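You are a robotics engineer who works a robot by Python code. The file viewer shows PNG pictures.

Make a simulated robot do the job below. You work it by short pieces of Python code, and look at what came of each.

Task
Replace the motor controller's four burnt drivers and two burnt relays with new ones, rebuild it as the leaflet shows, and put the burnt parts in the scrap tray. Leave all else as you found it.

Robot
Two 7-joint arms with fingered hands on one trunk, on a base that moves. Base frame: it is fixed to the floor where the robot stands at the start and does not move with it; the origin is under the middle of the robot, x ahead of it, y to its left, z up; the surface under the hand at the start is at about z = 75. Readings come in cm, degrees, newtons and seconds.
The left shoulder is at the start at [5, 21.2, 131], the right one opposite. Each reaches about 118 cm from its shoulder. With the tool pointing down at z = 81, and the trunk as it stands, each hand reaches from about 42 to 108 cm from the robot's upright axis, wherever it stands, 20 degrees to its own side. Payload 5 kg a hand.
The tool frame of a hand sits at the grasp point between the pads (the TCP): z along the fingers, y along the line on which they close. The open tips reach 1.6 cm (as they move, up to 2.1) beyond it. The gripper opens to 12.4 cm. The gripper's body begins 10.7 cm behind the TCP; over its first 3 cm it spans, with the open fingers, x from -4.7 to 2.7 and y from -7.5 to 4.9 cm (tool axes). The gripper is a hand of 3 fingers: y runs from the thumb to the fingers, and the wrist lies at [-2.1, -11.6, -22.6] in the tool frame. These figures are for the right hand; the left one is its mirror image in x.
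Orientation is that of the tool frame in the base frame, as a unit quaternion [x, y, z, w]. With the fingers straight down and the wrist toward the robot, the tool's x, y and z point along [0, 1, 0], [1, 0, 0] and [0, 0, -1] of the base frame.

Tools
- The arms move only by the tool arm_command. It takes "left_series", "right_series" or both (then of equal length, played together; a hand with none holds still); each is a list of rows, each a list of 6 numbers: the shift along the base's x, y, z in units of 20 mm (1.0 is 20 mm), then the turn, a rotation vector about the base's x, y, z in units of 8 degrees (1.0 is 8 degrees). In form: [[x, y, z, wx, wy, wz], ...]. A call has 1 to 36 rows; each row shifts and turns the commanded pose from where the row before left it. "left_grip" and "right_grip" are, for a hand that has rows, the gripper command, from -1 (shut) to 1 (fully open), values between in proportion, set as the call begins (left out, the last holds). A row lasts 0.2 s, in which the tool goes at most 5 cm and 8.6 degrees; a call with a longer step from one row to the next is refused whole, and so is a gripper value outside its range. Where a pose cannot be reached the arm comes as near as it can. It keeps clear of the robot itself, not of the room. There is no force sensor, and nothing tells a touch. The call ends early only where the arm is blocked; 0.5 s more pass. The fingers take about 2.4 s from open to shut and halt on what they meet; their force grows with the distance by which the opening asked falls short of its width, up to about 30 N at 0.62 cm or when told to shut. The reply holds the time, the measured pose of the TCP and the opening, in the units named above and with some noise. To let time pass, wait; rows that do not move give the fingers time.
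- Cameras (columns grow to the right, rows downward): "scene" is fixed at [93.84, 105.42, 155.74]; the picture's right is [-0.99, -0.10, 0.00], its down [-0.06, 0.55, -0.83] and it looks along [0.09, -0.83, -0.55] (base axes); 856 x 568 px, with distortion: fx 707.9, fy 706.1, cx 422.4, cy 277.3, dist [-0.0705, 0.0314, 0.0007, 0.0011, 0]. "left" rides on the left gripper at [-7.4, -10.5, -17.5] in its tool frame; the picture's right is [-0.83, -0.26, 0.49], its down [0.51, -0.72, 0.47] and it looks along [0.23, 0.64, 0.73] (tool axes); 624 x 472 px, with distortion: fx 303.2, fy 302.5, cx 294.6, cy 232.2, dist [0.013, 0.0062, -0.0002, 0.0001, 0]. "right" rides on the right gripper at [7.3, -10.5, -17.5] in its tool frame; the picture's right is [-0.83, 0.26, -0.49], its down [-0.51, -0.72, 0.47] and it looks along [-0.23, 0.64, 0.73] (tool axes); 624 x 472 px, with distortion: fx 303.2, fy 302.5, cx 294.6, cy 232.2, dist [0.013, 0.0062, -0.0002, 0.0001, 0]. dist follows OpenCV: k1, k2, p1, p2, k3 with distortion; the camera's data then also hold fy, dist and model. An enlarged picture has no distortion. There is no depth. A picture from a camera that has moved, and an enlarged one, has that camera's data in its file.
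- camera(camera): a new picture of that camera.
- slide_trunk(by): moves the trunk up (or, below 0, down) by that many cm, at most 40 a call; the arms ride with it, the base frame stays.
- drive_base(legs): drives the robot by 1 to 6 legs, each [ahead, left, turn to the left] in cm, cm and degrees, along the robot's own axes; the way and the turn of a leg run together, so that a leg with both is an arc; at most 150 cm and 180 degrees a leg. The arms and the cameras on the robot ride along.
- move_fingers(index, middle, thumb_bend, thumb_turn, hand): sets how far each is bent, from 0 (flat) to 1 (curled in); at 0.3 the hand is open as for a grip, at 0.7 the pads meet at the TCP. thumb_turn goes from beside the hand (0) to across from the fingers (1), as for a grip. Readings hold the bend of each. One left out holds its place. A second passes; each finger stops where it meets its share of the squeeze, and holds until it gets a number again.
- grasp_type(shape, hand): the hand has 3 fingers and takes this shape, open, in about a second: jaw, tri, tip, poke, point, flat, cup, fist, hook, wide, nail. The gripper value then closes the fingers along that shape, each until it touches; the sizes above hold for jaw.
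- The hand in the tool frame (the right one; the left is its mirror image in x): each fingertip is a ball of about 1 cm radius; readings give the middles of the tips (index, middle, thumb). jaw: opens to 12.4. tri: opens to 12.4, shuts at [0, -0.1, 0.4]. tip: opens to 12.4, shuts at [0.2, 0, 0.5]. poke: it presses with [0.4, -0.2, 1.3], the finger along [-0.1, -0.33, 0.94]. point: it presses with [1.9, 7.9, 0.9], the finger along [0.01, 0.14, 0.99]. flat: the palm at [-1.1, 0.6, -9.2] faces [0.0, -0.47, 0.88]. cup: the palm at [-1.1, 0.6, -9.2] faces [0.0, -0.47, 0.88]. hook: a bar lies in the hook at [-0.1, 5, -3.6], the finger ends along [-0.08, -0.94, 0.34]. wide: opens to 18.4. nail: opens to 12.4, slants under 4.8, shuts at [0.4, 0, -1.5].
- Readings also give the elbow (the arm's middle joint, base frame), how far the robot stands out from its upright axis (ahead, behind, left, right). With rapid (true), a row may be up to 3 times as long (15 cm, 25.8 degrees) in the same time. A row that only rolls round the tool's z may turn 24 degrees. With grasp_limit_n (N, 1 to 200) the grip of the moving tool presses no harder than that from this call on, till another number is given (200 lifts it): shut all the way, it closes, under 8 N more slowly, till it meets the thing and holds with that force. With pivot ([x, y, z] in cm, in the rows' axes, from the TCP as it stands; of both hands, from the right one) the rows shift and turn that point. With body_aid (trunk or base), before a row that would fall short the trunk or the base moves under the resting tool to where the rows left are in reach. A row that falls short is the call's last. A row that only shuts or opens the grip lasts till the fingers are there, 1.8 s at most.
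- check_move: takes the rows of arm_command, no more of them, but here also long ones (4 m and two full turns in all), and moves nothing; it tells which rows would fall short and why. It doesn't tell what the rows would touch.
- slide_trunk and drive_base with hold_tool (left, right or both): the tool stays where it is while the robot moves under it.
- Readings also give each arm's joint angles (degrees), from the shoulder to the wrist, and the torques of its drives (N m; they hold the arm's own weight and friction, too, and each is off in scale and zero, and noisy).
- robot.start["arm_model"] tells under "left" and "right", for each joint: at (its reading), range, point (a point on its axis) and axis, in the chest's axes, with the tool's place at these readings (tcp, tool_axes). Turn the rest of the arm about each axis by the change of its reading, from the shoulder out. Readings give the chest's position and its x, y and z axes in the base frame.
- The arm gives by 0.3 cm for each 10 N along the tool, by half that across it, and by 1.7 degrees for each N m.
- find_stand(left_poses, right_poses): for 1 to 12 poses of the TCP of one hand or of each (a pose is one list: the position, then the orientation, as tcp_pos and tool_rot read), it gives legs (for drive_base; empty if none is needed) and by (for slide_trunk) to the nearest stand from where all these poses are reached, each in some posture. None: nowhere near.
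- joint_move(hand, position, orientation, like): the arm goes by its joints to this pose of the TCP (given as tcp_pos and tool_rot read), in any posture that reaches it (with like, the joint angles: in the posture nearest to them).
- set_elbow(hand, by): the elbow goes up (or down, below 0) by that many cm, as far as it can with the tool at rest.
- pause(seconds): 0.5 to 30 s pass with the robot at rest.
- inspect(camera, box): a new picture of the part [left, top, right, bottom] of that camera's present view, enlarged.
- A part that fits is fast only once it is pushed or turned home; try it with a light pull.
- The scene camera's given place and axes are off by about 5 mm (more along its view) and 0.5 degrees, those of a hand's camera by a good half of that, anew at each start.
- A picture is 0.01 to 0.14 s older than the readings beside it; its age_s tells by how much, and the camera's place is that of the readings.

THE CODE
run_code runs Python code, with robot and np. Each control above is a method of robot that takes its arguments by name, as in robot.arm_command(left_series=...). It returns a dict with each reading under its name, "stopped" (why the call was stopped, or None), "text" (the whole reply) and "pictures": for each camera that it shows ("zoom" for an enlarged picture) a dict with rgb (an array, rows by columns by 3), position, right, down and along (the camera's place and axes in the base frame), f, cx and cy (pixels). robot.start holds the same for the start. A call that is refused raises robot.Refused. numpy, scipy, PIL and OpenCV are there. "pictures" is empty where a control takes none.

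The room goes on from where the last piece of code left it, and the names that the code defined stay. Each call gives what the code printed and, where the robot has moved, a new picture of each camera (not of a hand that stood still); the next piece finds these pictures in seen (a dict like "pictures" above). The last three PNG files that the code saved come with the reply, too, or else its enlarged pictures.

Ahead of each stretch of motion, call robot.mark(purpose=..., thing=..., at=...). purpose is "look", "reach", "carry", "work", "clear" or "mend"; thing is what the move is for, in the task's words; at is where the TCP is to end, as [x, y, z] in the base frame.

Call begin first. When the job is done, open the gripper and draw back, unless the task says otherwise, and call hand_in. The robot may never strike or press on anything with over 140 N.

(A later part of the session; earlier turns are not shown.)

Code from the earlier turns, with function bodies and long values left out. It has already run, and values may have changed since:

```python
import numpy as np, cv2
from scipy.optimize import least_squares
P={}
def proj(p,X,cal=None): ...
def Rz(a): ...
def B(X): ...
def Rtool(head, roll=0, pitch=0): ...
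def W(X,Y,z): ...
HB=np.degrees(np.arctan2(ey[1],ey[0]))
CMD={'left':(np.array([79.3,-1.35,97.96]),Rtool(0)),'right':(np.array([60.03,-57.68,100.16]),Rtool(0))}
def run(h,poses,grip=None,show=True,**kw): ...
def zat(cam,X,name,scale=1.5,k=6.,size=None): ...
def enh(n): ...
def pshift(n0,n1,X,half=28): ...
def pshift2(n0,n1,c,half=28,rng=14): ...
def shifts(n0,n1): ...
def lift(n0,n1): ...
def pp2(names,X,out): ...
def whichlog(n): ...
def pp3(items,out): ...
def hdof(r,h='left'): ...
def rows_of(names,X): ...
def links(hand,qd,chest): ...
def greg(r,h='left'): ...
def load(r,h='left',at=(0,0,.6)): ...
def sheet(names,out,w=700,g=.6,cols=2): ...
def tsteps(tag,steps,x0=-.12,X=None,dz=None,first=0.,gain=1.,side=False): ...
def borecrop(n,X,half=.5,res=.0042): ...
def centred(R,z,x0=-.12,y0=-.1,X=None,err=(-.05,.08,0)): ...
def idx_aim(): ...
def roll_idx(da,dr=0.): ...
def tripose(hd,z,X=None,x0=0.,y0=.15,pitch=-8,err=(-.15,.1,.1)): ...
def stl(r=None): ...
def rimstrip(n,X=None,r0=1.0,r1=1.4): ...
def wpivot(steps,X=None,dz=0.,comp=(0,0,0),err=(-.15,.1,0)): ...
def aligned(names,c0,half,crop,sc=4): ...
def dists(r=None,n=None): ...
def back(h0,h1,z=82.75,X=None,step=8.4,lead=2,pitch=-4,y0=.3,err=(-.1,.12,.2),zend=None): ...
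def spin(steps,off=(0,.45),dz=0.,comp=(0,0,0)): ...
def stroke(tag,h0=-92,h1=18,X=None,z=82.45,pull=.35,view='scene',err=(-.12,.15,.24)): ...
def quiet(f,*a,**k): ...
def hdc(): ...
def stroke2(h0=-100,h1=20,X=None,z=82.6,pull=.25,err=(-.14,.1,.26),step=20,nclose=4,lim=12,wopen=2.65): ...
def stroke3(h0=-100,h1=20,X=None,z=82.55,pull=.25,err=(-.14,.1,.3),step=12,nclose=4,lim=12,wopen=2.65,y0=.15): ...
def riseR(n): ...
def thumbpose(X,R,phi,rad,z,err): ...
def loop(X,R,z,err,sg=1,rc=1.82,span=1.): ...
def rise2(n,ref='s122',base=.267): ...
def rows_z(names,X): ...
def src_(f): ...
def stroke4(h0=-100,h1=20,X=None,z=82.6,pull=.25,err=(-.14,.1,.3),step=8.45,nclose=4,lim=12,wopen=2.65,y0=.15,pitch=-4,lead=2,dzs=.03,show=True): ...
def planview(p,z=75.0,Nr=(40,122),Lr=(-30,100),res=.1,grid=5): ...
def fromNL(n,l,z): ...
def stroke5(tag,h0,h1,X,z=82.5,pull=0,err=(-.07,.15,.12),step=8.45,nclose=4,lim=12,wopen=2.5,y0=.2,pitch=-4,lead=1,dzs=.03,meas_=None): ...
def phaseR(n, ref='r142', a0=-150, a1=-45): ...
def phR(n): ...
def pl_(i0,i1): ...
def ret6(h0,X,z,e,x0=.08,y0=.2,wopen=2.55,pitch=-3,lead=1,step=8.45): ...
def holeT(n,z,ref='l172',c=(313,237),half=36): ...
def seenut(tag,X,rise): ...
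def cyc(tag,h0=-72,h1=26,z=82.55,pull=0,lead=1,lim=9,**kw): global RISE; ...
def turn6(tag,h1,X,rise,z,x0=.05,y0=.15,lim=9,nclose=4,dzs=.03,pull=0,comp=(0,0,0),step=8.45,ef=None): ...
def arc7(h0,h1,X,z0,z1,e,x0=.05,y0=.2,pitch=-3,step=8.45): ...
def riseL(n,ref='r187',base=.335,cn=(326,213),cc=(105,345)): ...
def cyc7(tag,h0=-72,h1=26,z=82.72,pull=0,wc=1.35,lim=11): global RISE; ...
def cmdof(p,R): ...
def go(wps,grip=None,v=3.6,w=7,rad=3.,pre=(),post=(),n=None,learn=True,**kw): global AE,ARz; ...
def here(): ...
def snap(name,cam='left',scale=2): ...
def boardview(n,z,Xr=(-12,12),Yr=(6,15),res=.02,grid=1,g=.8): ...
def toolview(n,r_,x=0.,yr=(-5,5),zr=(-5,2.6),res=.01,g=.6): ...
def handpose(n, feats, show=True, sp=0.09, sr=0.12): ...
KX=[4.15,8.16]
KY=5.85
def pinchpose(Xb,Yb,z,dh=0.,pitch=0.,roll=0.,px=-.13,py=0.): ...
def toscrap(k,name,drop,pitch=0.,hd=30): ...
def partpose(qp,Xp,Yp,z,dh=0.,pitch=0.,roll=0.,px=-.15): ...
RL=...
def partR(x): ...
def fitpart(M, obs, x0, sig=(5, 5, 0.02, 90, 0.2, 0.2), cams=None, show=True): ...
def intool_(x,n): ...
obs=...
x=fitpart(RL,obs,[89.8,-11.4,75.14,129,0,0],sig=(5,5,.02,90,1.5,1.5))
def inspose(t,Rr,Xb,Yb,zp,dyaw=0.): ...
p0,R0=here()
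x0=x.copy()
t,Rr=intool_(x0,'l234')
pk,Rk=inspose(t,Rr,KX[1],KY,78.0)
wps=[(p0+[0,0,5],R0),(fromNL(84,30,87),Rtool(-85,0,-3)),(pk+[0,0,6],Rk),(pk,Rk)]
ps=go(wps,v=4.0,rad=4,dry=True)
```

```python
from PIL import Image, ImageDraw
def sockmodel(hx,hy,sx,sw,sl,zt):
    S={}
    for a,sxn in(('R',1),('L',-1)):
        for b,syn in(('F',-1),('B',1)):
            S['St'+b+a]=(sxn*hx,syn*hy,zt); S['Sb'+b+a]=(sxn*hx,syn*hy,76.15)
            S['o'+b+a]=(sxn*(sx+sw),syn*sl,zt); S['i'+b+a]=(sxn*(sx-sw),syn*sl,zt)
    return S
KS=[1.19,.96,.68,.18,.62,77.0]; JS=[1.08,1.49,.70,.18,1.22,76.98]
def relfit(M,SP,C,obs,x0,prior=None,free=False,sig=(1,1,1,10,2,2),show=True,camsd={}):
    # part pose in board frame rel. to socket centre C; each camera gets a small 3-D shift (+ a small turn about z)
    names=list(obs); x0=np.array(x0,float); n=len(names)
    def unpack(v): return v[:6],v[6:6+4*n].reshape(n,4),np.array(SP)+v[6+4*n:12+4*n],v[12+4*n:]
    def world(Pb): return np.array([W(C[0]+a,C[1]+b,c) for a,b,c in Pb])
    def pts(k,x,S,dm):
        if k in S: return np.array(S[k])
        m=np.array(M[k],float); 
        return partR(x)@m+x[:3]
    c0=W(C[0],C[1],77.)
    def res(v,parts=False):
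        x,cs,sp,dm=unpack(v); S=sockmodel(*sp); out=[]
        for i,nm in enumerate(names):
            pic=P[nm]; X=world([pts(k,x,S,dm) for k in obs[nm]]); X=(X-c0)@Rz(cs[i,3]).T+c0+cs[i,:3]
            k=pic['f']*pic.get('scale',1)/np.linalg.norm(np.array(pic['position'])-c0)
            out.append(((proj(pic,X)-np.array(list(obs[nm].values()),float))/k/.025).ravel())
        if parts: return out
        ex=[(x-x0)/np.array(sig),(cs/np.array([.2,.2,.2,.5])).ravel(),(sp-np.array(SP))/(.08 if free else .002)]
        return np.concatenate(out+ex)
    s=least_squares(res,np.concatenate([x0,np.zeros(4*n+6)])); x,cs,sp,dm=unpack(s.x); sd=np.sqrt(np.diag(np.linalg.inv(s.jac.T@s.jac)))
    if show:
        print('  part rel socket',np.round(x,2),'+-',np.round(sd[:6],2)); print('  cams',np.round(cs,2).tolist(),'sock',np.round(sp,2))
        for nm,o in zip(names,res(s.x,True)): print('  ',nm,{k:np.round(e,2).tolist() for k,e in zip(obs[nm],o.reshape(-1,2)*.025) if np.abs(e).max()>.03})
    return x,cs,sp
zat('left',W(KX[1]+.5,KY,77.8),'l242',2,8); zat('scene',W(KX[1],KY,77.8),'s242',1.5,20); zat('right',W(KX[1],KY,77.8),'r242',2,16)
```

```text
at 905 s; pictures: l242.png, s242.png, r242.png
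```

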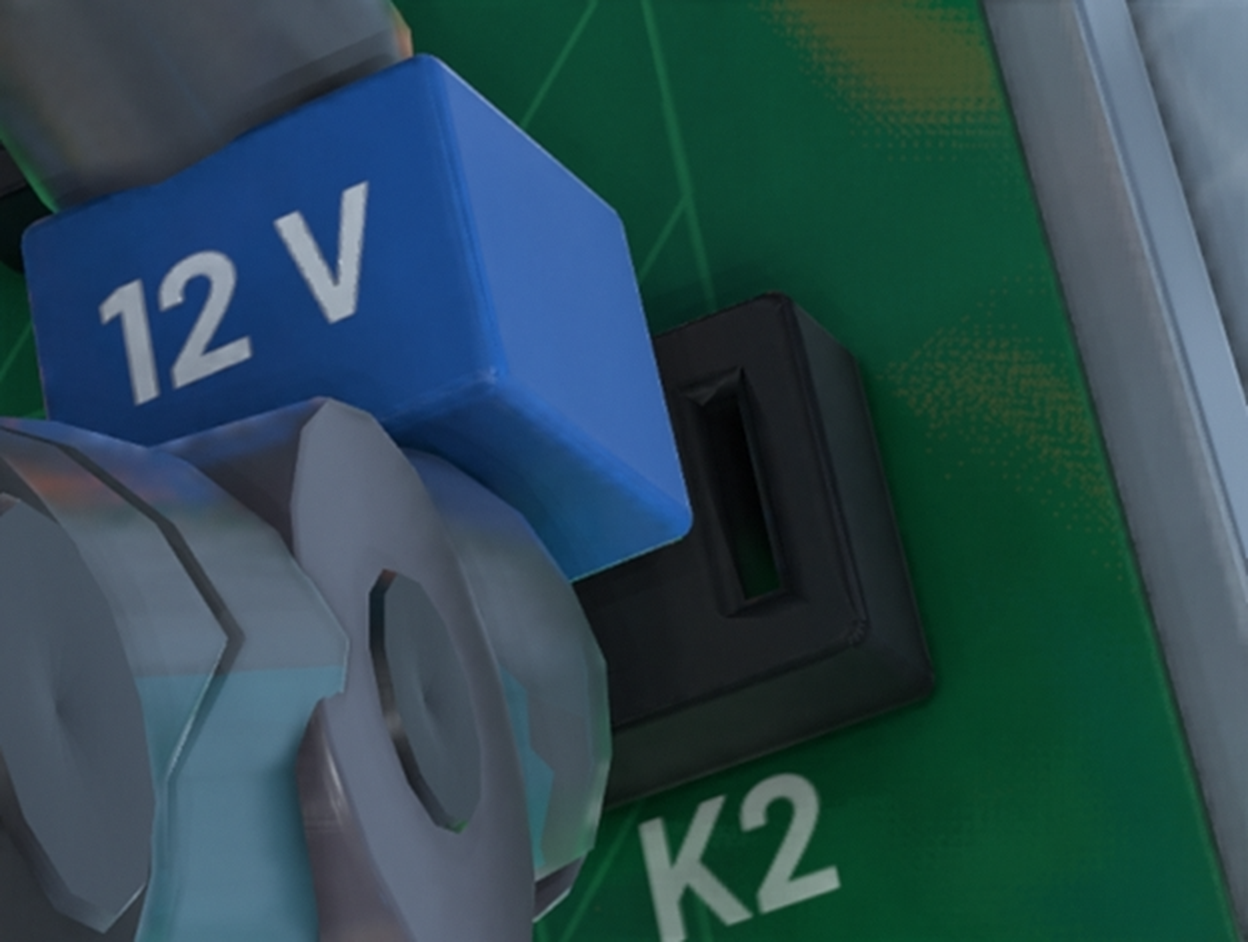

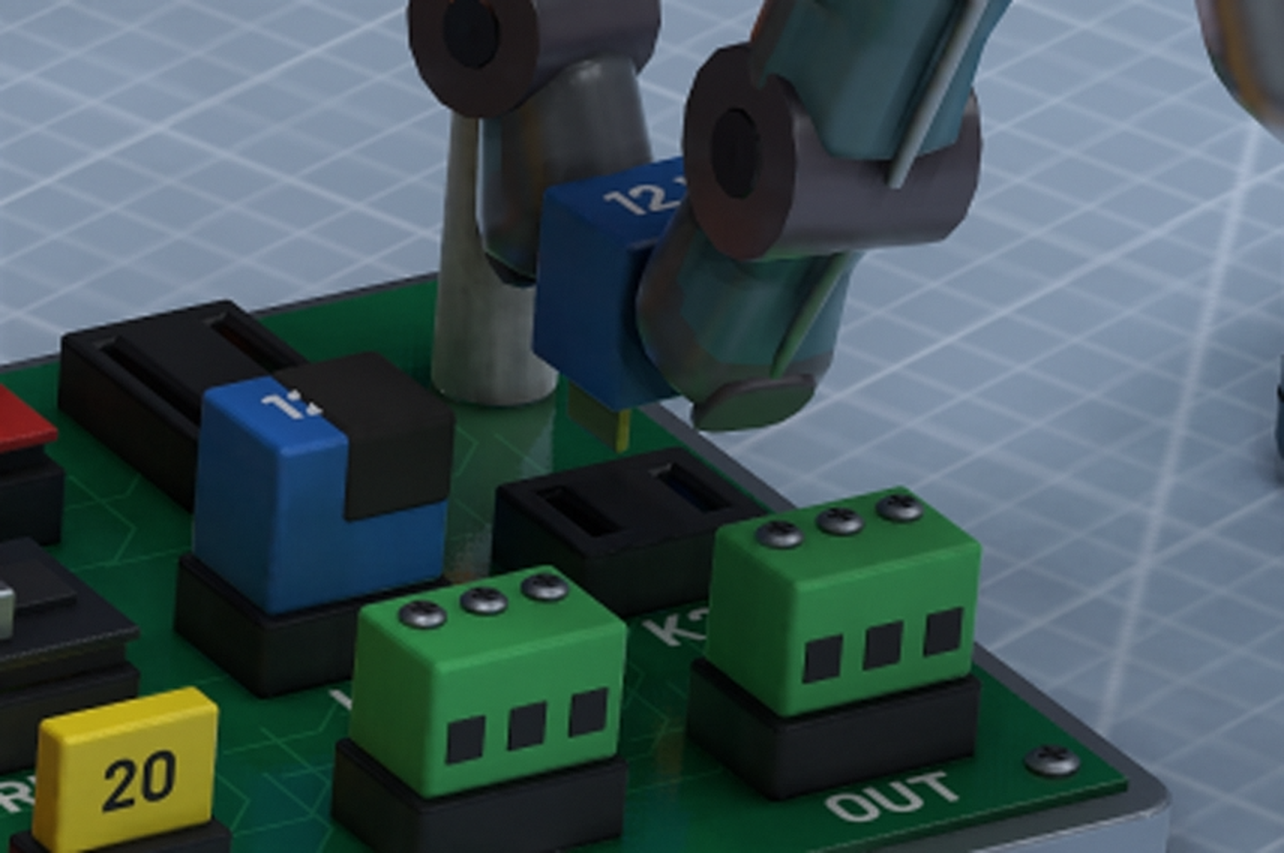

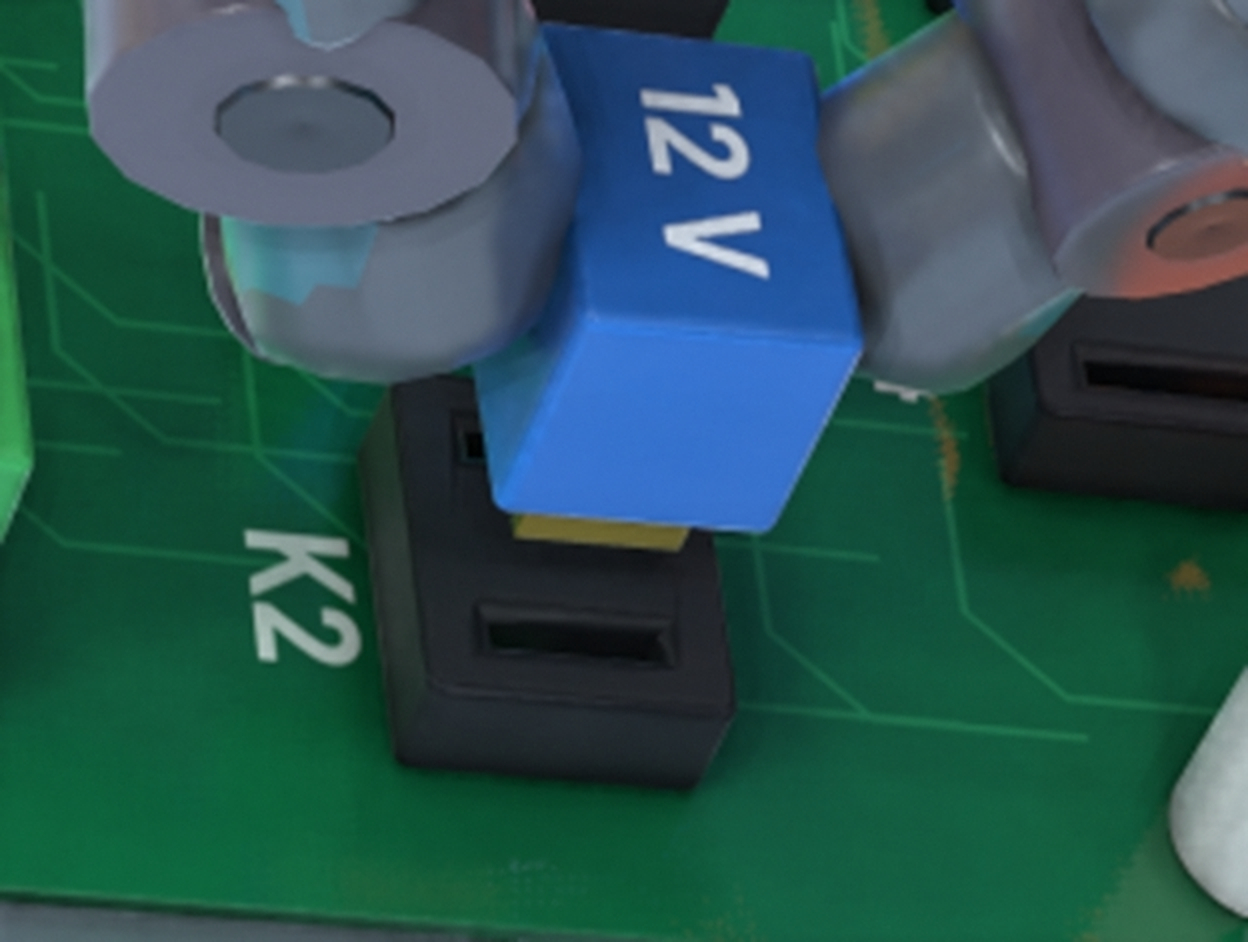

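```python
obs={'l242':{'tBR':(430,52),'tFR':(495,376),'tBL':(22,225),'bBR':(622,214),'bFR':(694,533),'StBR':(786,290),'StFR':(862,634),'SbFR':(937,692),'SbBR':(856,355),'oBR':(743,366),'oFR':(794,596),'iFR':(724,617),'iBR':(680,391)},
's242':{'tBL':(546,186),'bBL':(533,350),'pFL':(619,452),'pBL':(568,416),'StBL':(497,486),'StBR':(680,446),'StFL':(585,555),'oBL':(533,491),'oFL':(592,538),'iBL':(568,483),'iFL':(626,529),'iBR':(642,468),'oBR':(676,461),'iFR':(702,513),'oFR':(737,505)},
'r242':{'tBR':(863,340),'tBL':(813,53),'tFR':(590,315),'bFR':(497,510),'bBR':(773,532),'pFR':(514,538),'pBR':(681,551),'StFR':(431,687),'StBR':(735,711),'SbFR':(396,764),'SbBR':(697,789),'StFL':(391,381),'oFR':(477,655),'oBR':(678,671),'iFR':(475,602),'iBR':(675,617)}}
xr,cs,sp=relfit(RL,KS,(KX[1],KY),obs,[0,0,78,0,0,0],free=True)
```

```text
part rel socket [ 0.01 -0.19 78.09  0.98 -0.1  -0.54] +- [0.01 0.01 0.03 0.44 0.32 0.34]
  cams [[-0.1, -0.07, 0.14, -0.29], [-0.07, 0.08, -0.0, -0.26], [-0.29, 0.04, 0.23, 0.26]] sock [ 1.15  0.92  0.69  0.2   0.61 77.03]
   l242 {'tBL': [0.04, 0.01], 'oBR': [0.03, -0.01], 'oFR': [0.04, -0.01]}
   s242 {'tBL': [0.02, 0.03], 'oFR': [-0.04, 0.02]}
   r242 {'tBL': [-0.02, 0.05], 'bFR': [0.03, -0.02], 'bBR': [-0.03, -0.02], 'pBR': [-0.03, 0.0], 'StFL': [0.02, -0.05]}
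at 905 s; pictures: none, as the robot has not moved
```

```python
import cv2
def track(n0,n1,uv,half=14,rng=90):
    a=P[n0]; b=P[n1]; s=a.get('scale',1); A=a['rgb'].astype(np.float32); Bm=b['rgb'].astype(np.float32)
    u,v=(np.array(uv,float)+.5)/s-.5; ui,vi=int(round(u)),int(round(v))
    if min(ui,vi)<half or ui+half>=A.shape[1] or vi+half>=A.shape[0]: return None,0
    T=A[vi-half:vi+half+1,ui-half:ui+half+1]; x0,y0=max(0,ui-rng-half),max(0,vi-rng-half); S=Bm[y0:vi+rng+half+1,x0:ui+rng+half+1]
    m=cv2.matchTemplate(S,T,cv2.TM_CCOEFF_NORMED); j,i=np.unravel_index(m.argmax(),m.shape); d=np.zeros(2)
    if 0<i<m.shape[1]-1: d[0]=.5*(m[j,i-1]-m[j,i+1])/(m[j,i-1]-2*m[j,i]+m[j,i+1])
    if 0<j<m.shape[0]-1: d[1]=.5*(m[j-1,i]-m[j+1,i])/(m[j-1,i]-2*m[j,i]+m[j+1,i])
    sh=np.array([x0+i+half-ui,y0+j+half-vi])+d
    return np.array(uv,float)+sh*s,float(m.max())
def bvec(dx,dy,dz): return W(dx,dy,dz)-W(0,0,0)
def nudge(dx,dy,dz,dyaw=0.,n=2,post=1,**kw):
    p,R=CMD['left']; d=bvec(dx,dy,dz)
    ps=[(p+d*(i+1)/n,Rz(dyaw*(i+1)/n)@R) for i in range(n)]; ps+= [ps[-1]]*post
    r=quiet(run,'left',ps,show=False,**kw); stl(); return r
def views(k,X,Y,z=77.8):
    zat('left',W(X+.5,Y,z),'l%d'%k,2,8); zat('scene',W(X,Y,z),'s%d'%k,1.5,20); zat('right',W(X,Y,z),'r%d'%k,2,16)
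robot.mark(purpose='carry',thing='new relay',at=list(np.round(here()[0]+bvec(0,.19,-.9),1)))
r=nudge(-.01,.19,-.88,-1.0); views(243,KX[1],KY)
```

```text
906.3 [86.64, -53.4, 79.94] hd -52 w 1.24 I -0.34 1.37 0.47 T -0.1 -1.72 0.25 F [0.3 1.5 1.7] el 114.32
at 906 s; pictures: scene, left, l243.png, s243.png, r243.png
```

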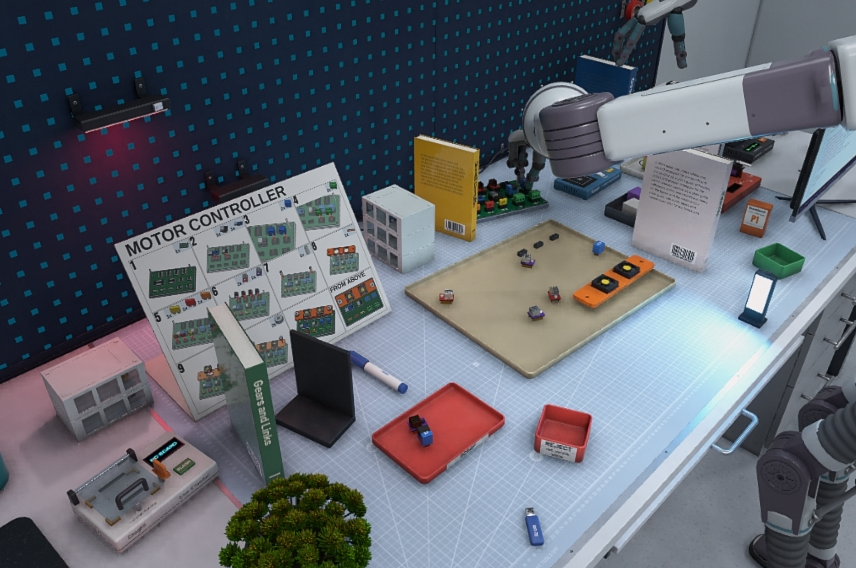

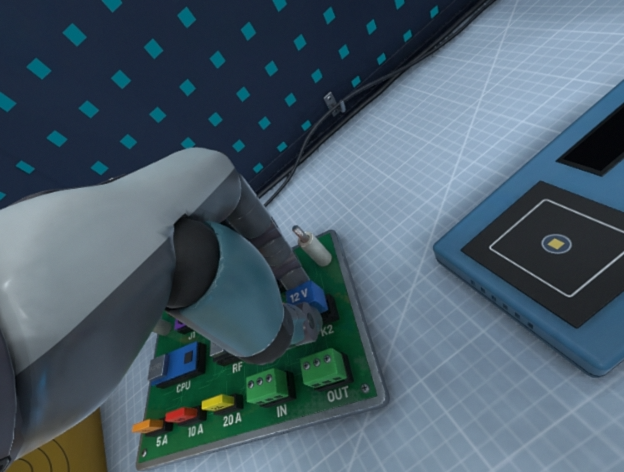

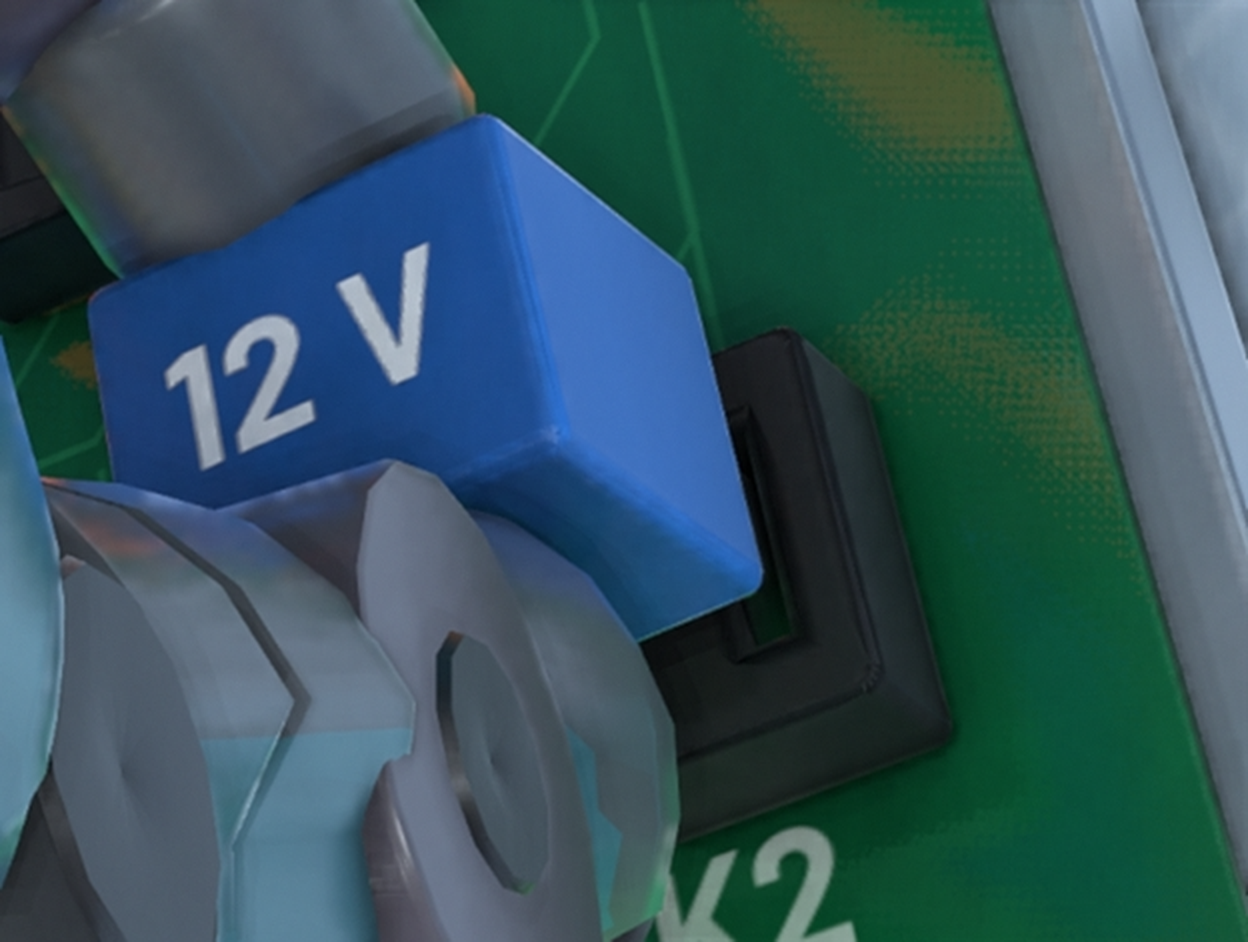

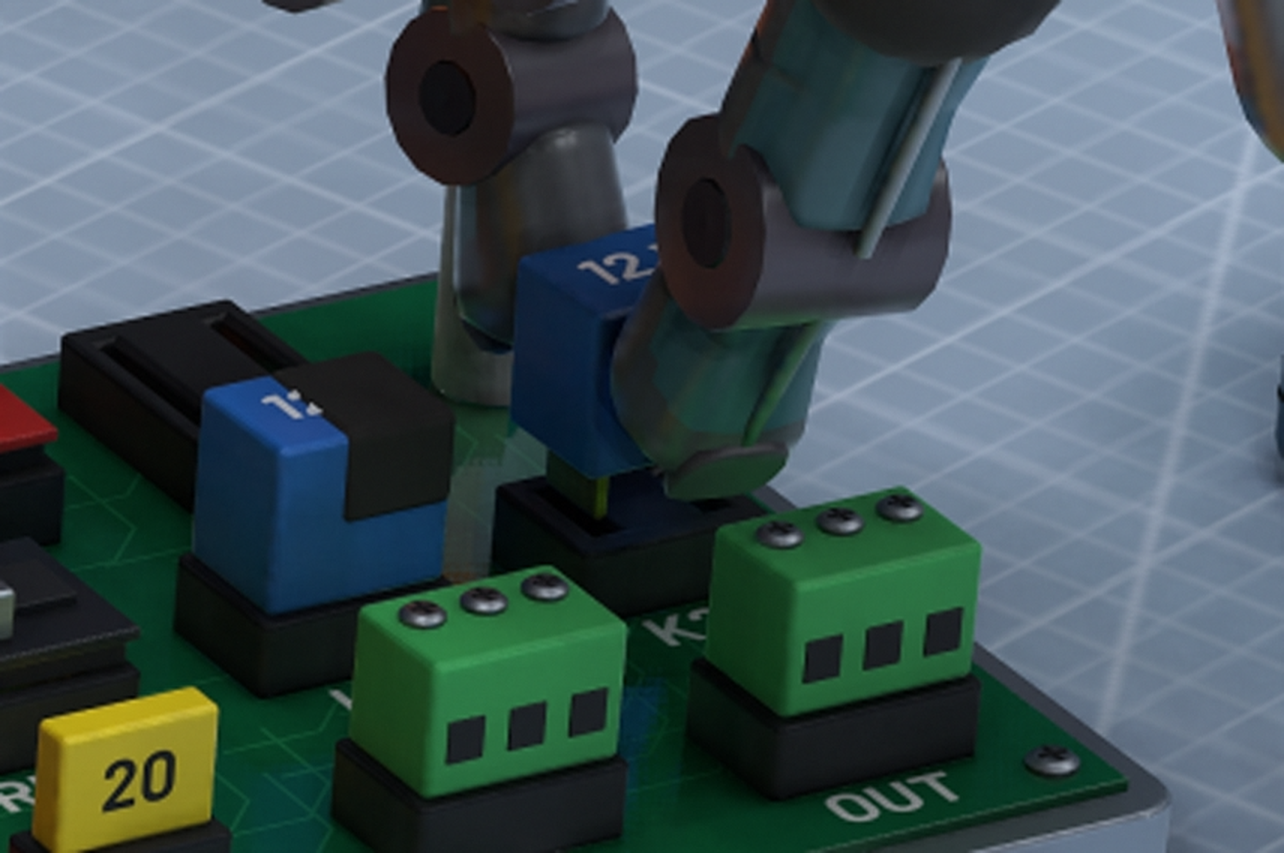

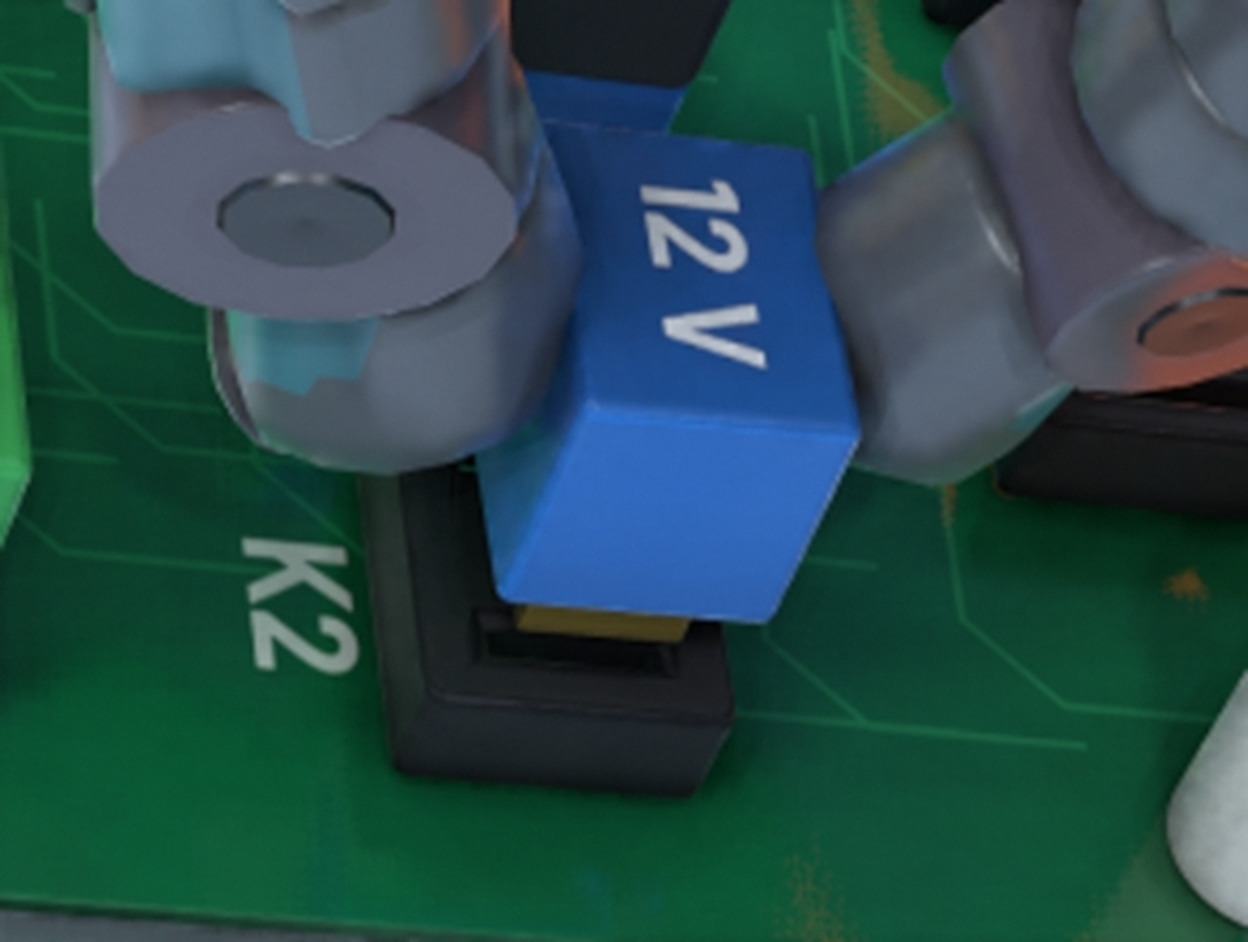

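```python
KS=list(sp)
obs={'l243':{'tBR':(489,112),'tFR':(558,436),'tBL':(88,292),'bBR':(688,269),'bFR':(765,588),'StBR':(794,324),'StFR':(877,682),'SbFR':(953,738),'SbBR':(870,394),'oBR':(749,404),'oFR':(805,642),'iFR':(737,662)},
's243':{'tBL':(520,256),'bBL':(510,420),'bFL':(583,479),'pFL':(596,519),'pBL':(545,481),'StBL':(497,486),'StFL':(585,555),'oBL':(533,491),'oFL':(592,538),'iFL':(626,529)},
'r243':{'tBR':(860,433),'tBL':(809,149),'tFR':(593,405),'bFR':(500,599),'bBR':(774,624),'pFR':(516,629),'pBR':(683,643),'StFR':(429,694),'StBR':(733,718),'SbFR':(394,771),'SbBR':(695,796),'oFR':(475,662),'oBR':(676,678),'iFR':(473,609)}}
xr,cs,_=relfit(RL,KS,(KX[1],KY),obs,[0,0,77.2,0,0,0])
```

```text
part rel socket [-0.01  0.1  77.16  0.36  0.13 -1.67] +- [0.01 0.01 0.01 0.43 0.32 0.35]
  cams [[-0.16, 0.08, 0.07, -0.12], [-0.05, 0.05, -0.02, -0.22], [-0.3, 0.05, 0.26, 0.21]] sock [ 1.15  0.92  0.69  0.2   0.61 77.03]
   l243 {'tBL': [0.04, -0.0], 'oBR': [0.03, -0.01], 'oFR': [0.03, -0.02], 'iFR': [-0.01, 0.03]}
   s243 {'tBL': [0.0, 0.04], 'bFL': [0.06, -0.02], 'pFL': [-0.05, -0.02]}
   r243 {'tBL': [-0.0, 0.05], 'bFR': [0.03, -0.01], 'bBR': [-0.04, -0.03], 'pFR': [0.04, 0.0], 'pBR': [-0.03, -0.0]}
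at 906 s; pictures: none, as the robot has not moved
```

```python
robot.mark(purpose='work',thing='new relay',at=list(np.round(here()[0]+bvec(0,-.08,-.8),1)))
p,R=CMD['left']; ps=[(p+bvec(0,-.08,-.08),R),(p+bvec(0,-.08,-.25),R),(p+bvec(0,-.08,-.42),R)]
r=quiet(run,'left',ps,show=False); stl(); views(244,KX[1],KY)
```

```text
907.2 [86.58, -53.26, 79.71] hd -52 w 1.25 I -0.34 1.37 0.47 T -0.1 -1.72 0.25 F [ 0.9 -0.6  3.9] el 113.77
at 907 s; pictures: scene, l244.png, s244.png, r244.png
```

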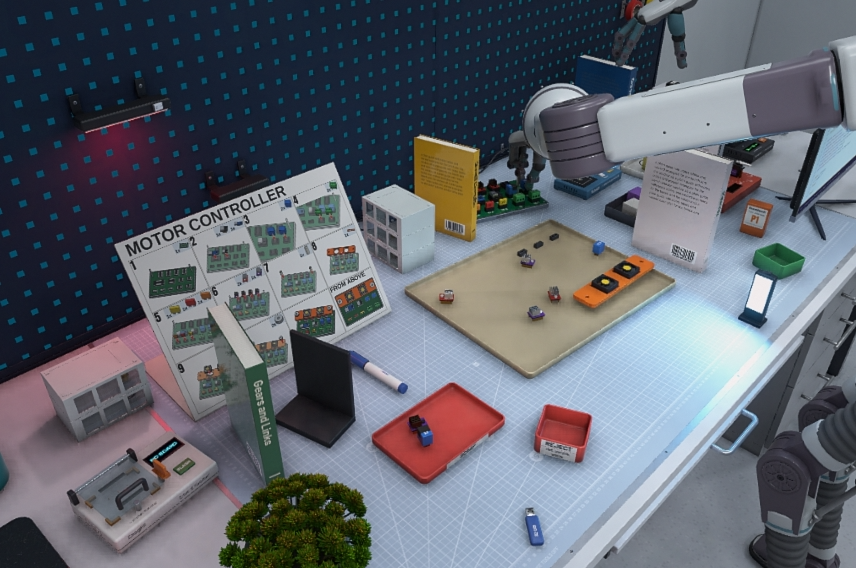

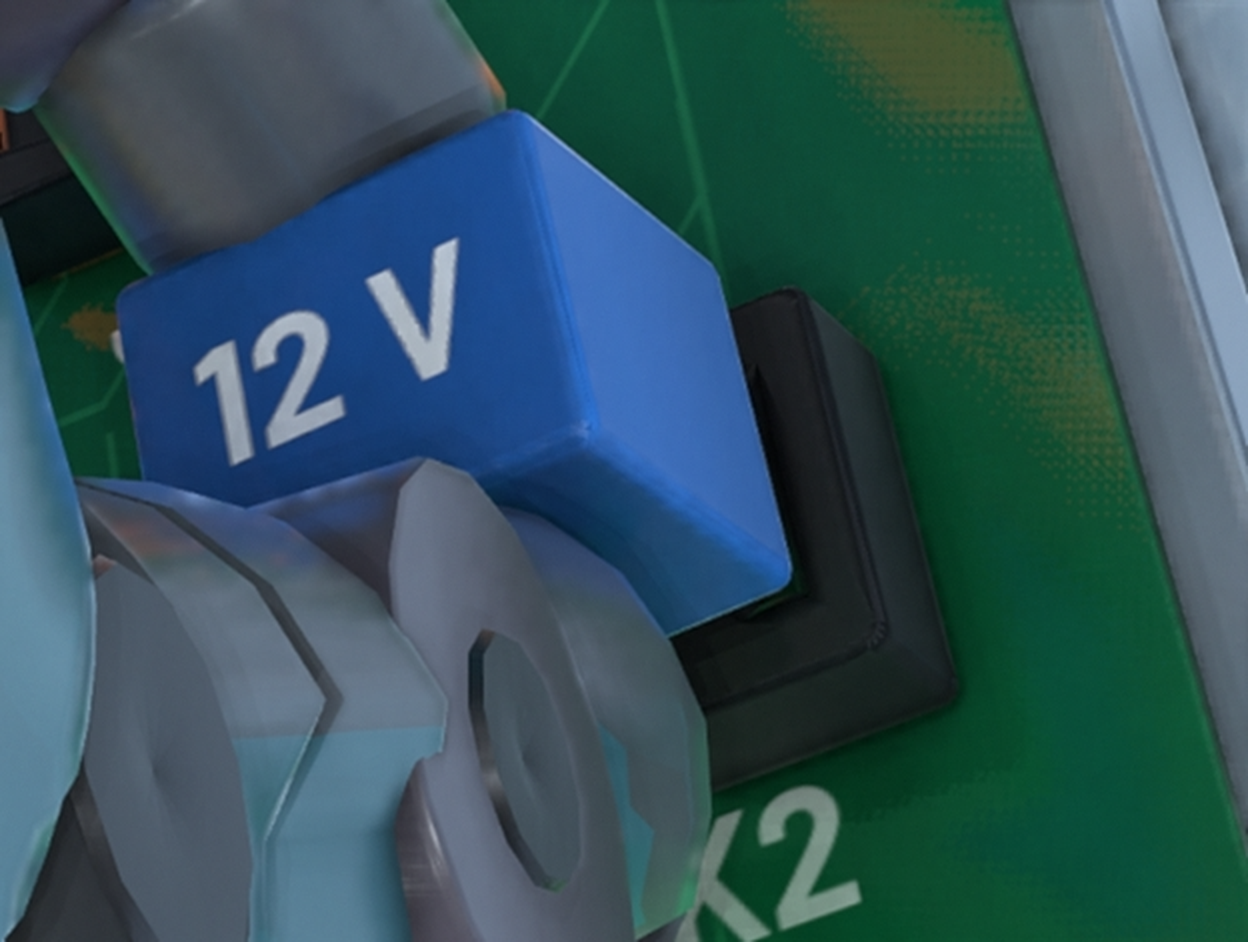

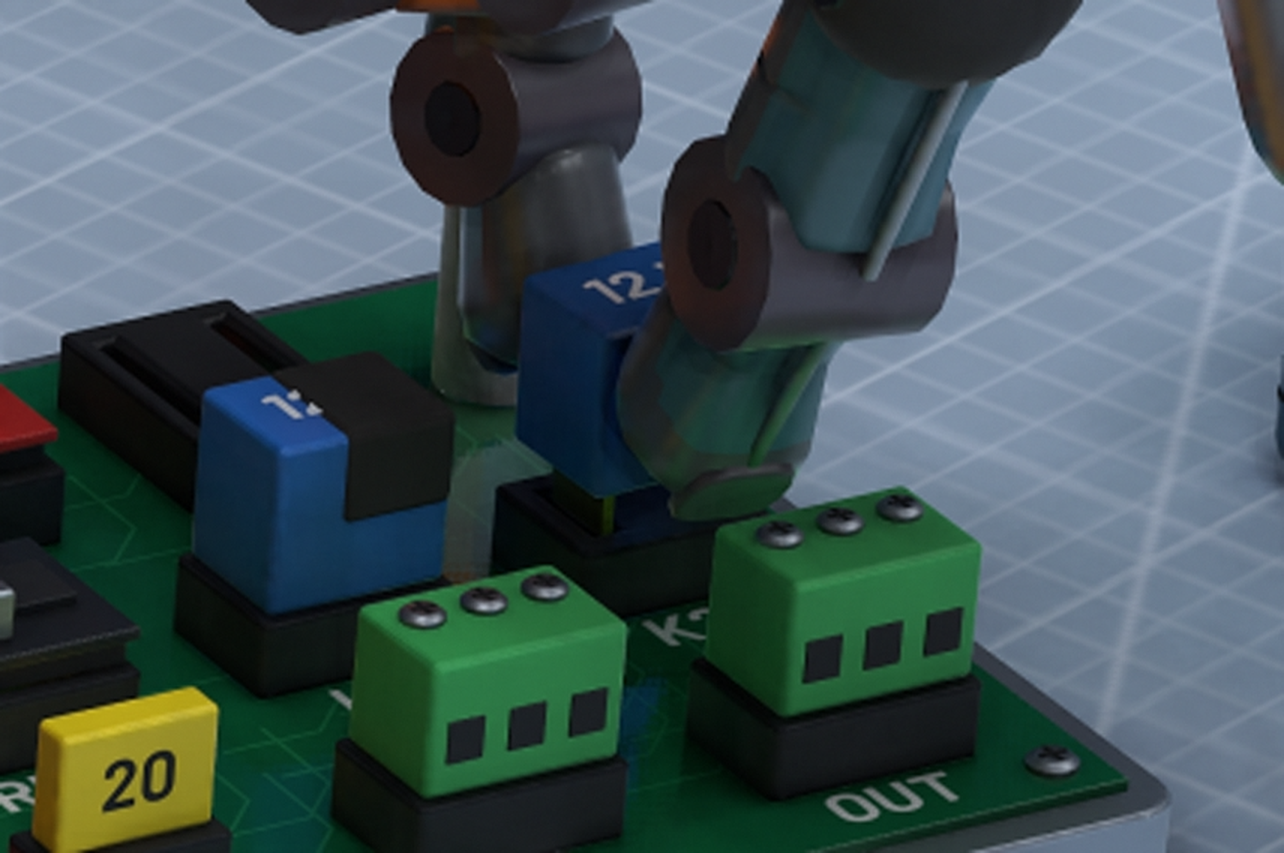

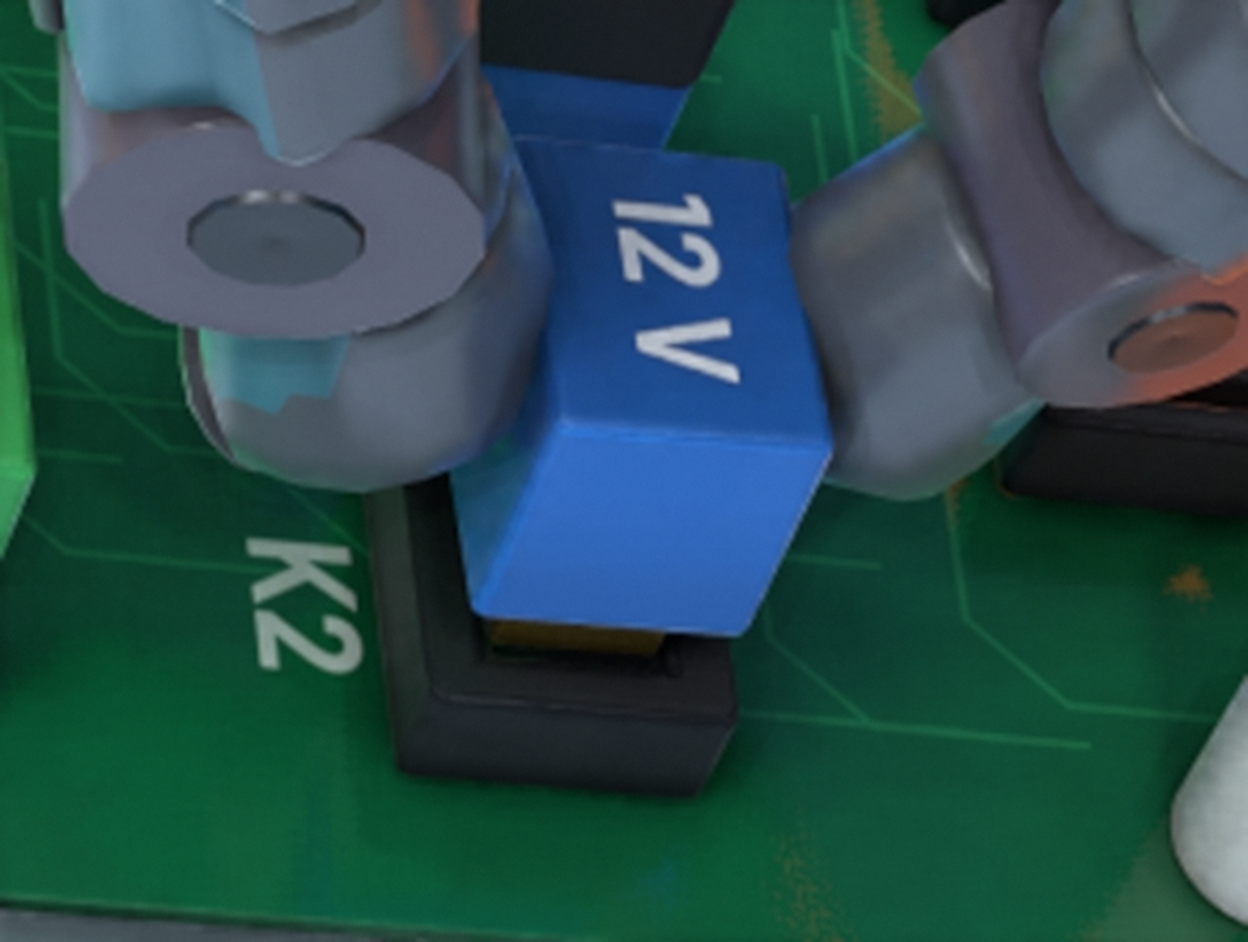

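```python
r=nudge(0,0,-.72,n=3,post=0); views(245,KX[1],KY)
```

```text
908.0 [86.52, -53.31, 79.37] hd -52 w 1.26 I -0.34 1.37 0.47 T -0.1 -1.72 0.25 F [-0.1  1.3 12.2] el 113.05
at 908 s; pictures: scene, left, l245.png, s245.png, r245.png
```

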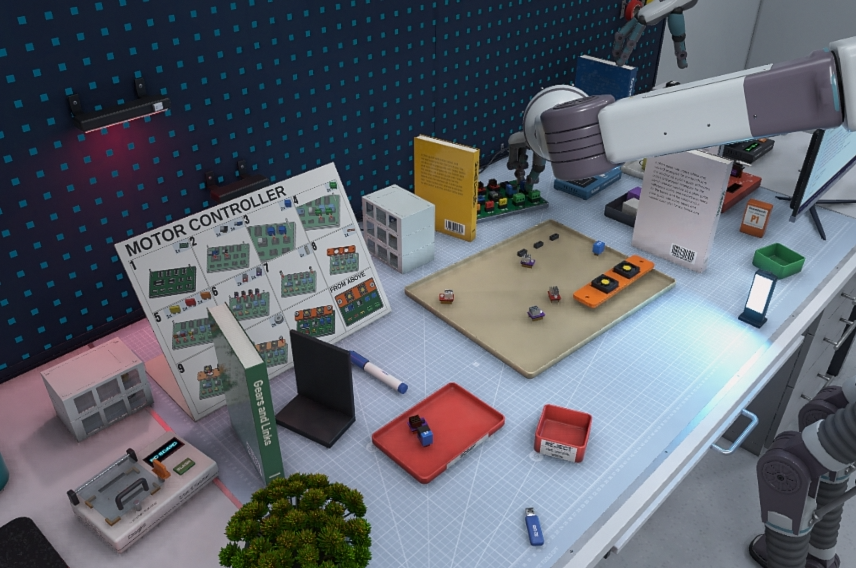

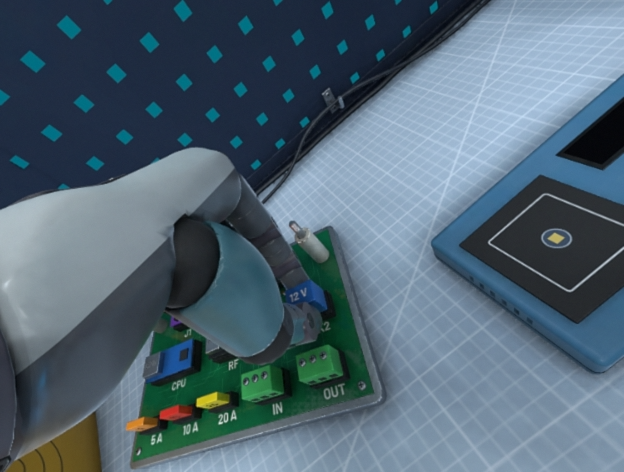

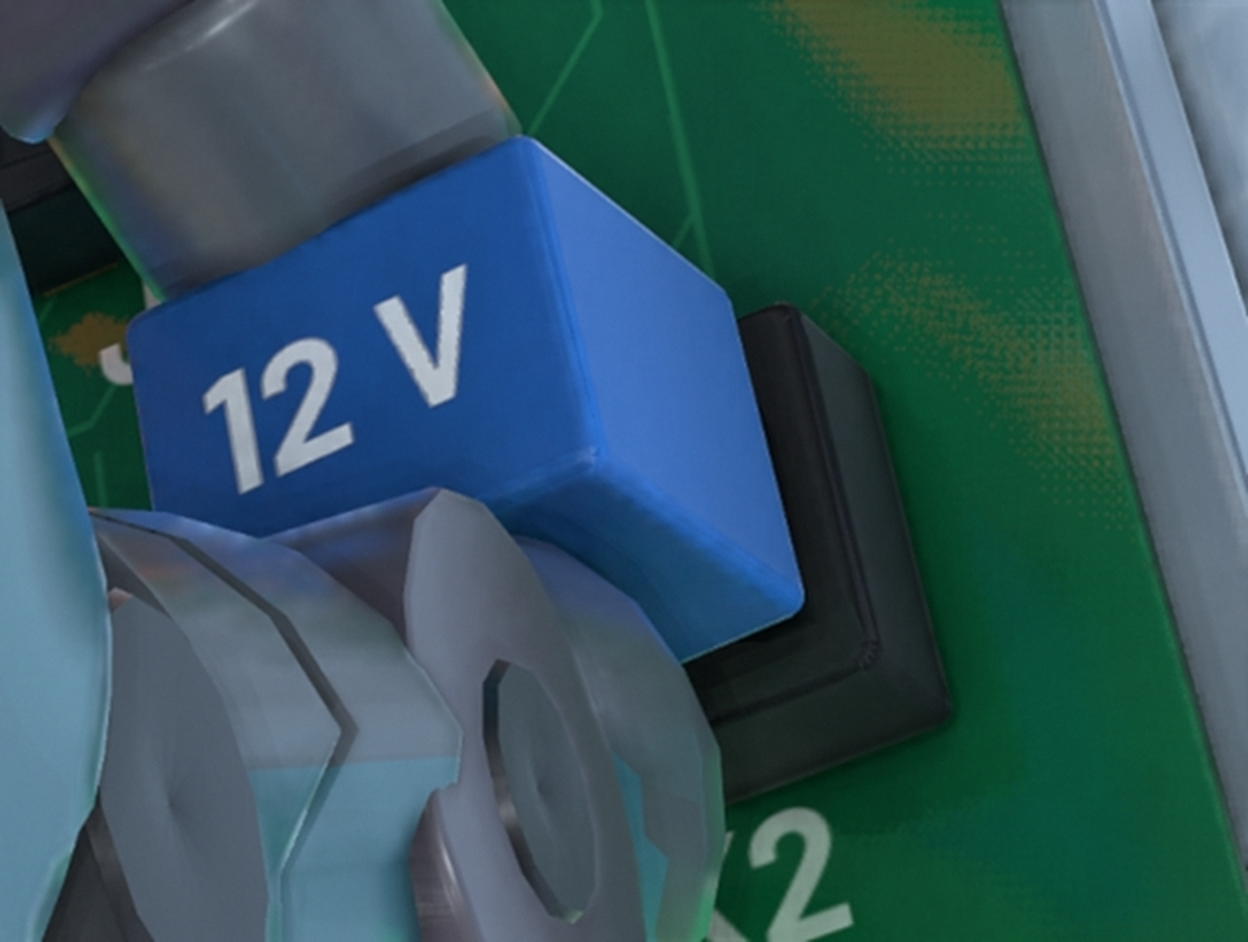

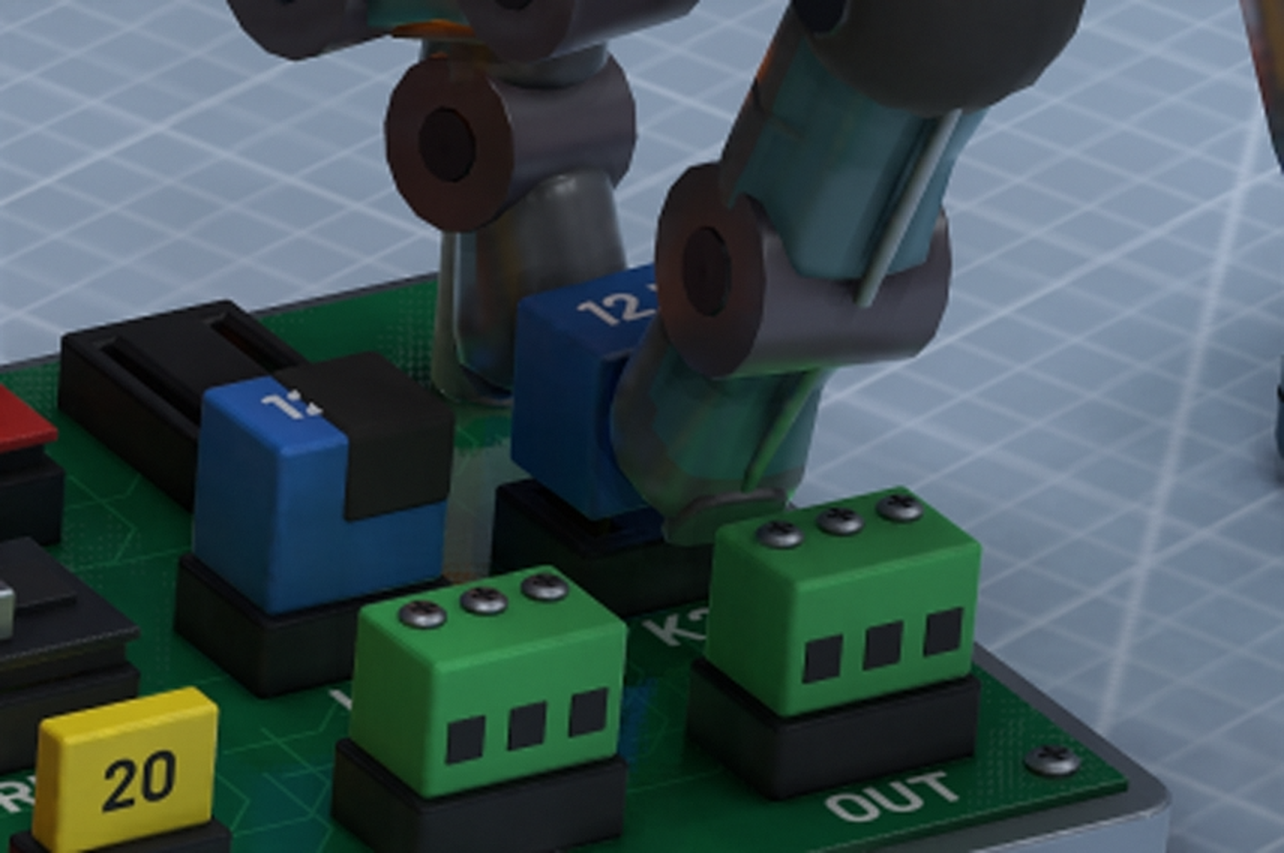

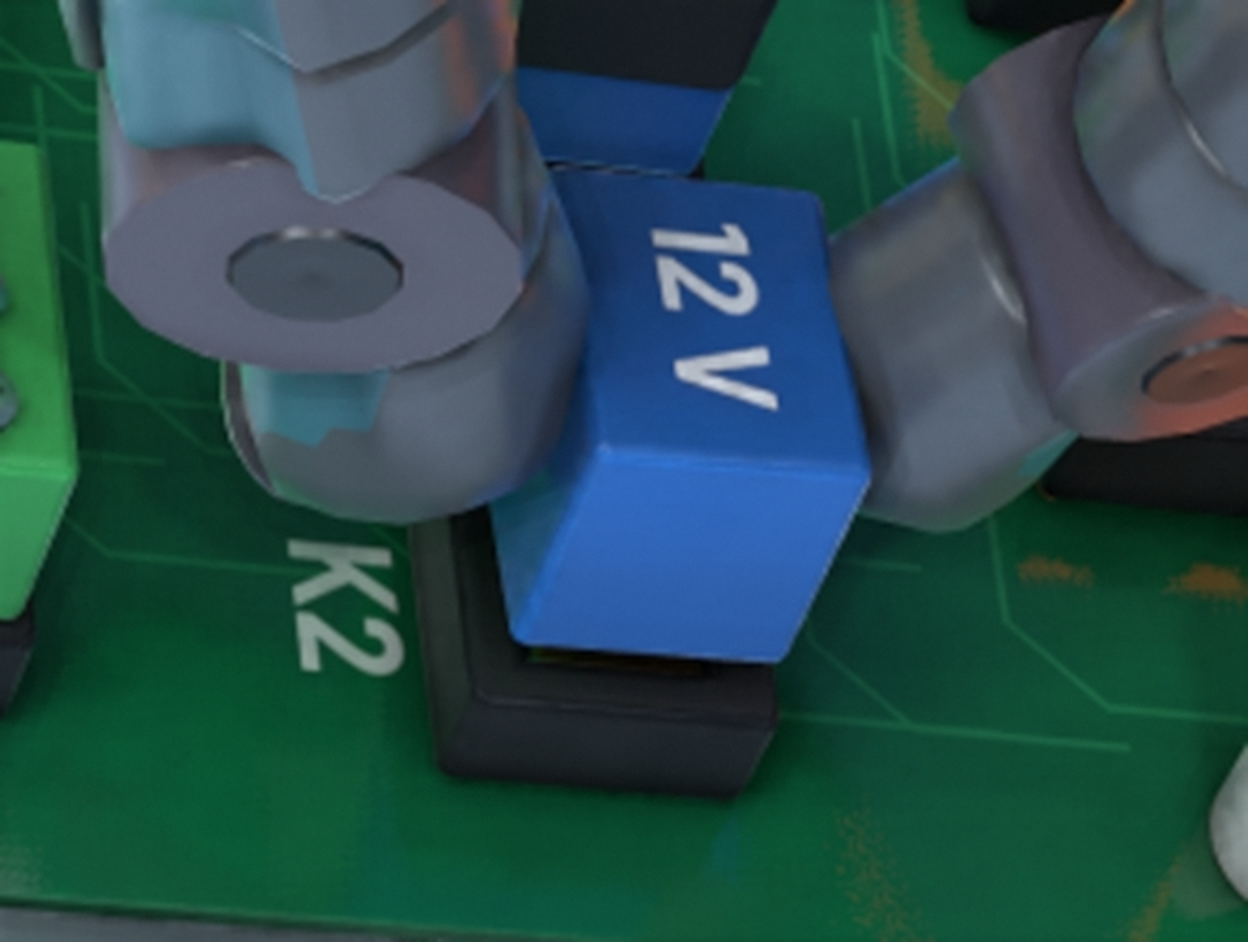

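```python
r=nudge(0,0,-.42,n=2,post=0); views(246,KX[1],KY)
```

```text
908.7 [86.51, -53.37, 79.1] hd -52 w 1.26 I -0.34 1.37 0.47 T -0.1 -1.72 0.25 F [-0.4  1.2 13.3] el 112.58
at 909 s; pictures: scene, left, l246.png, s246.png, r246.png
```

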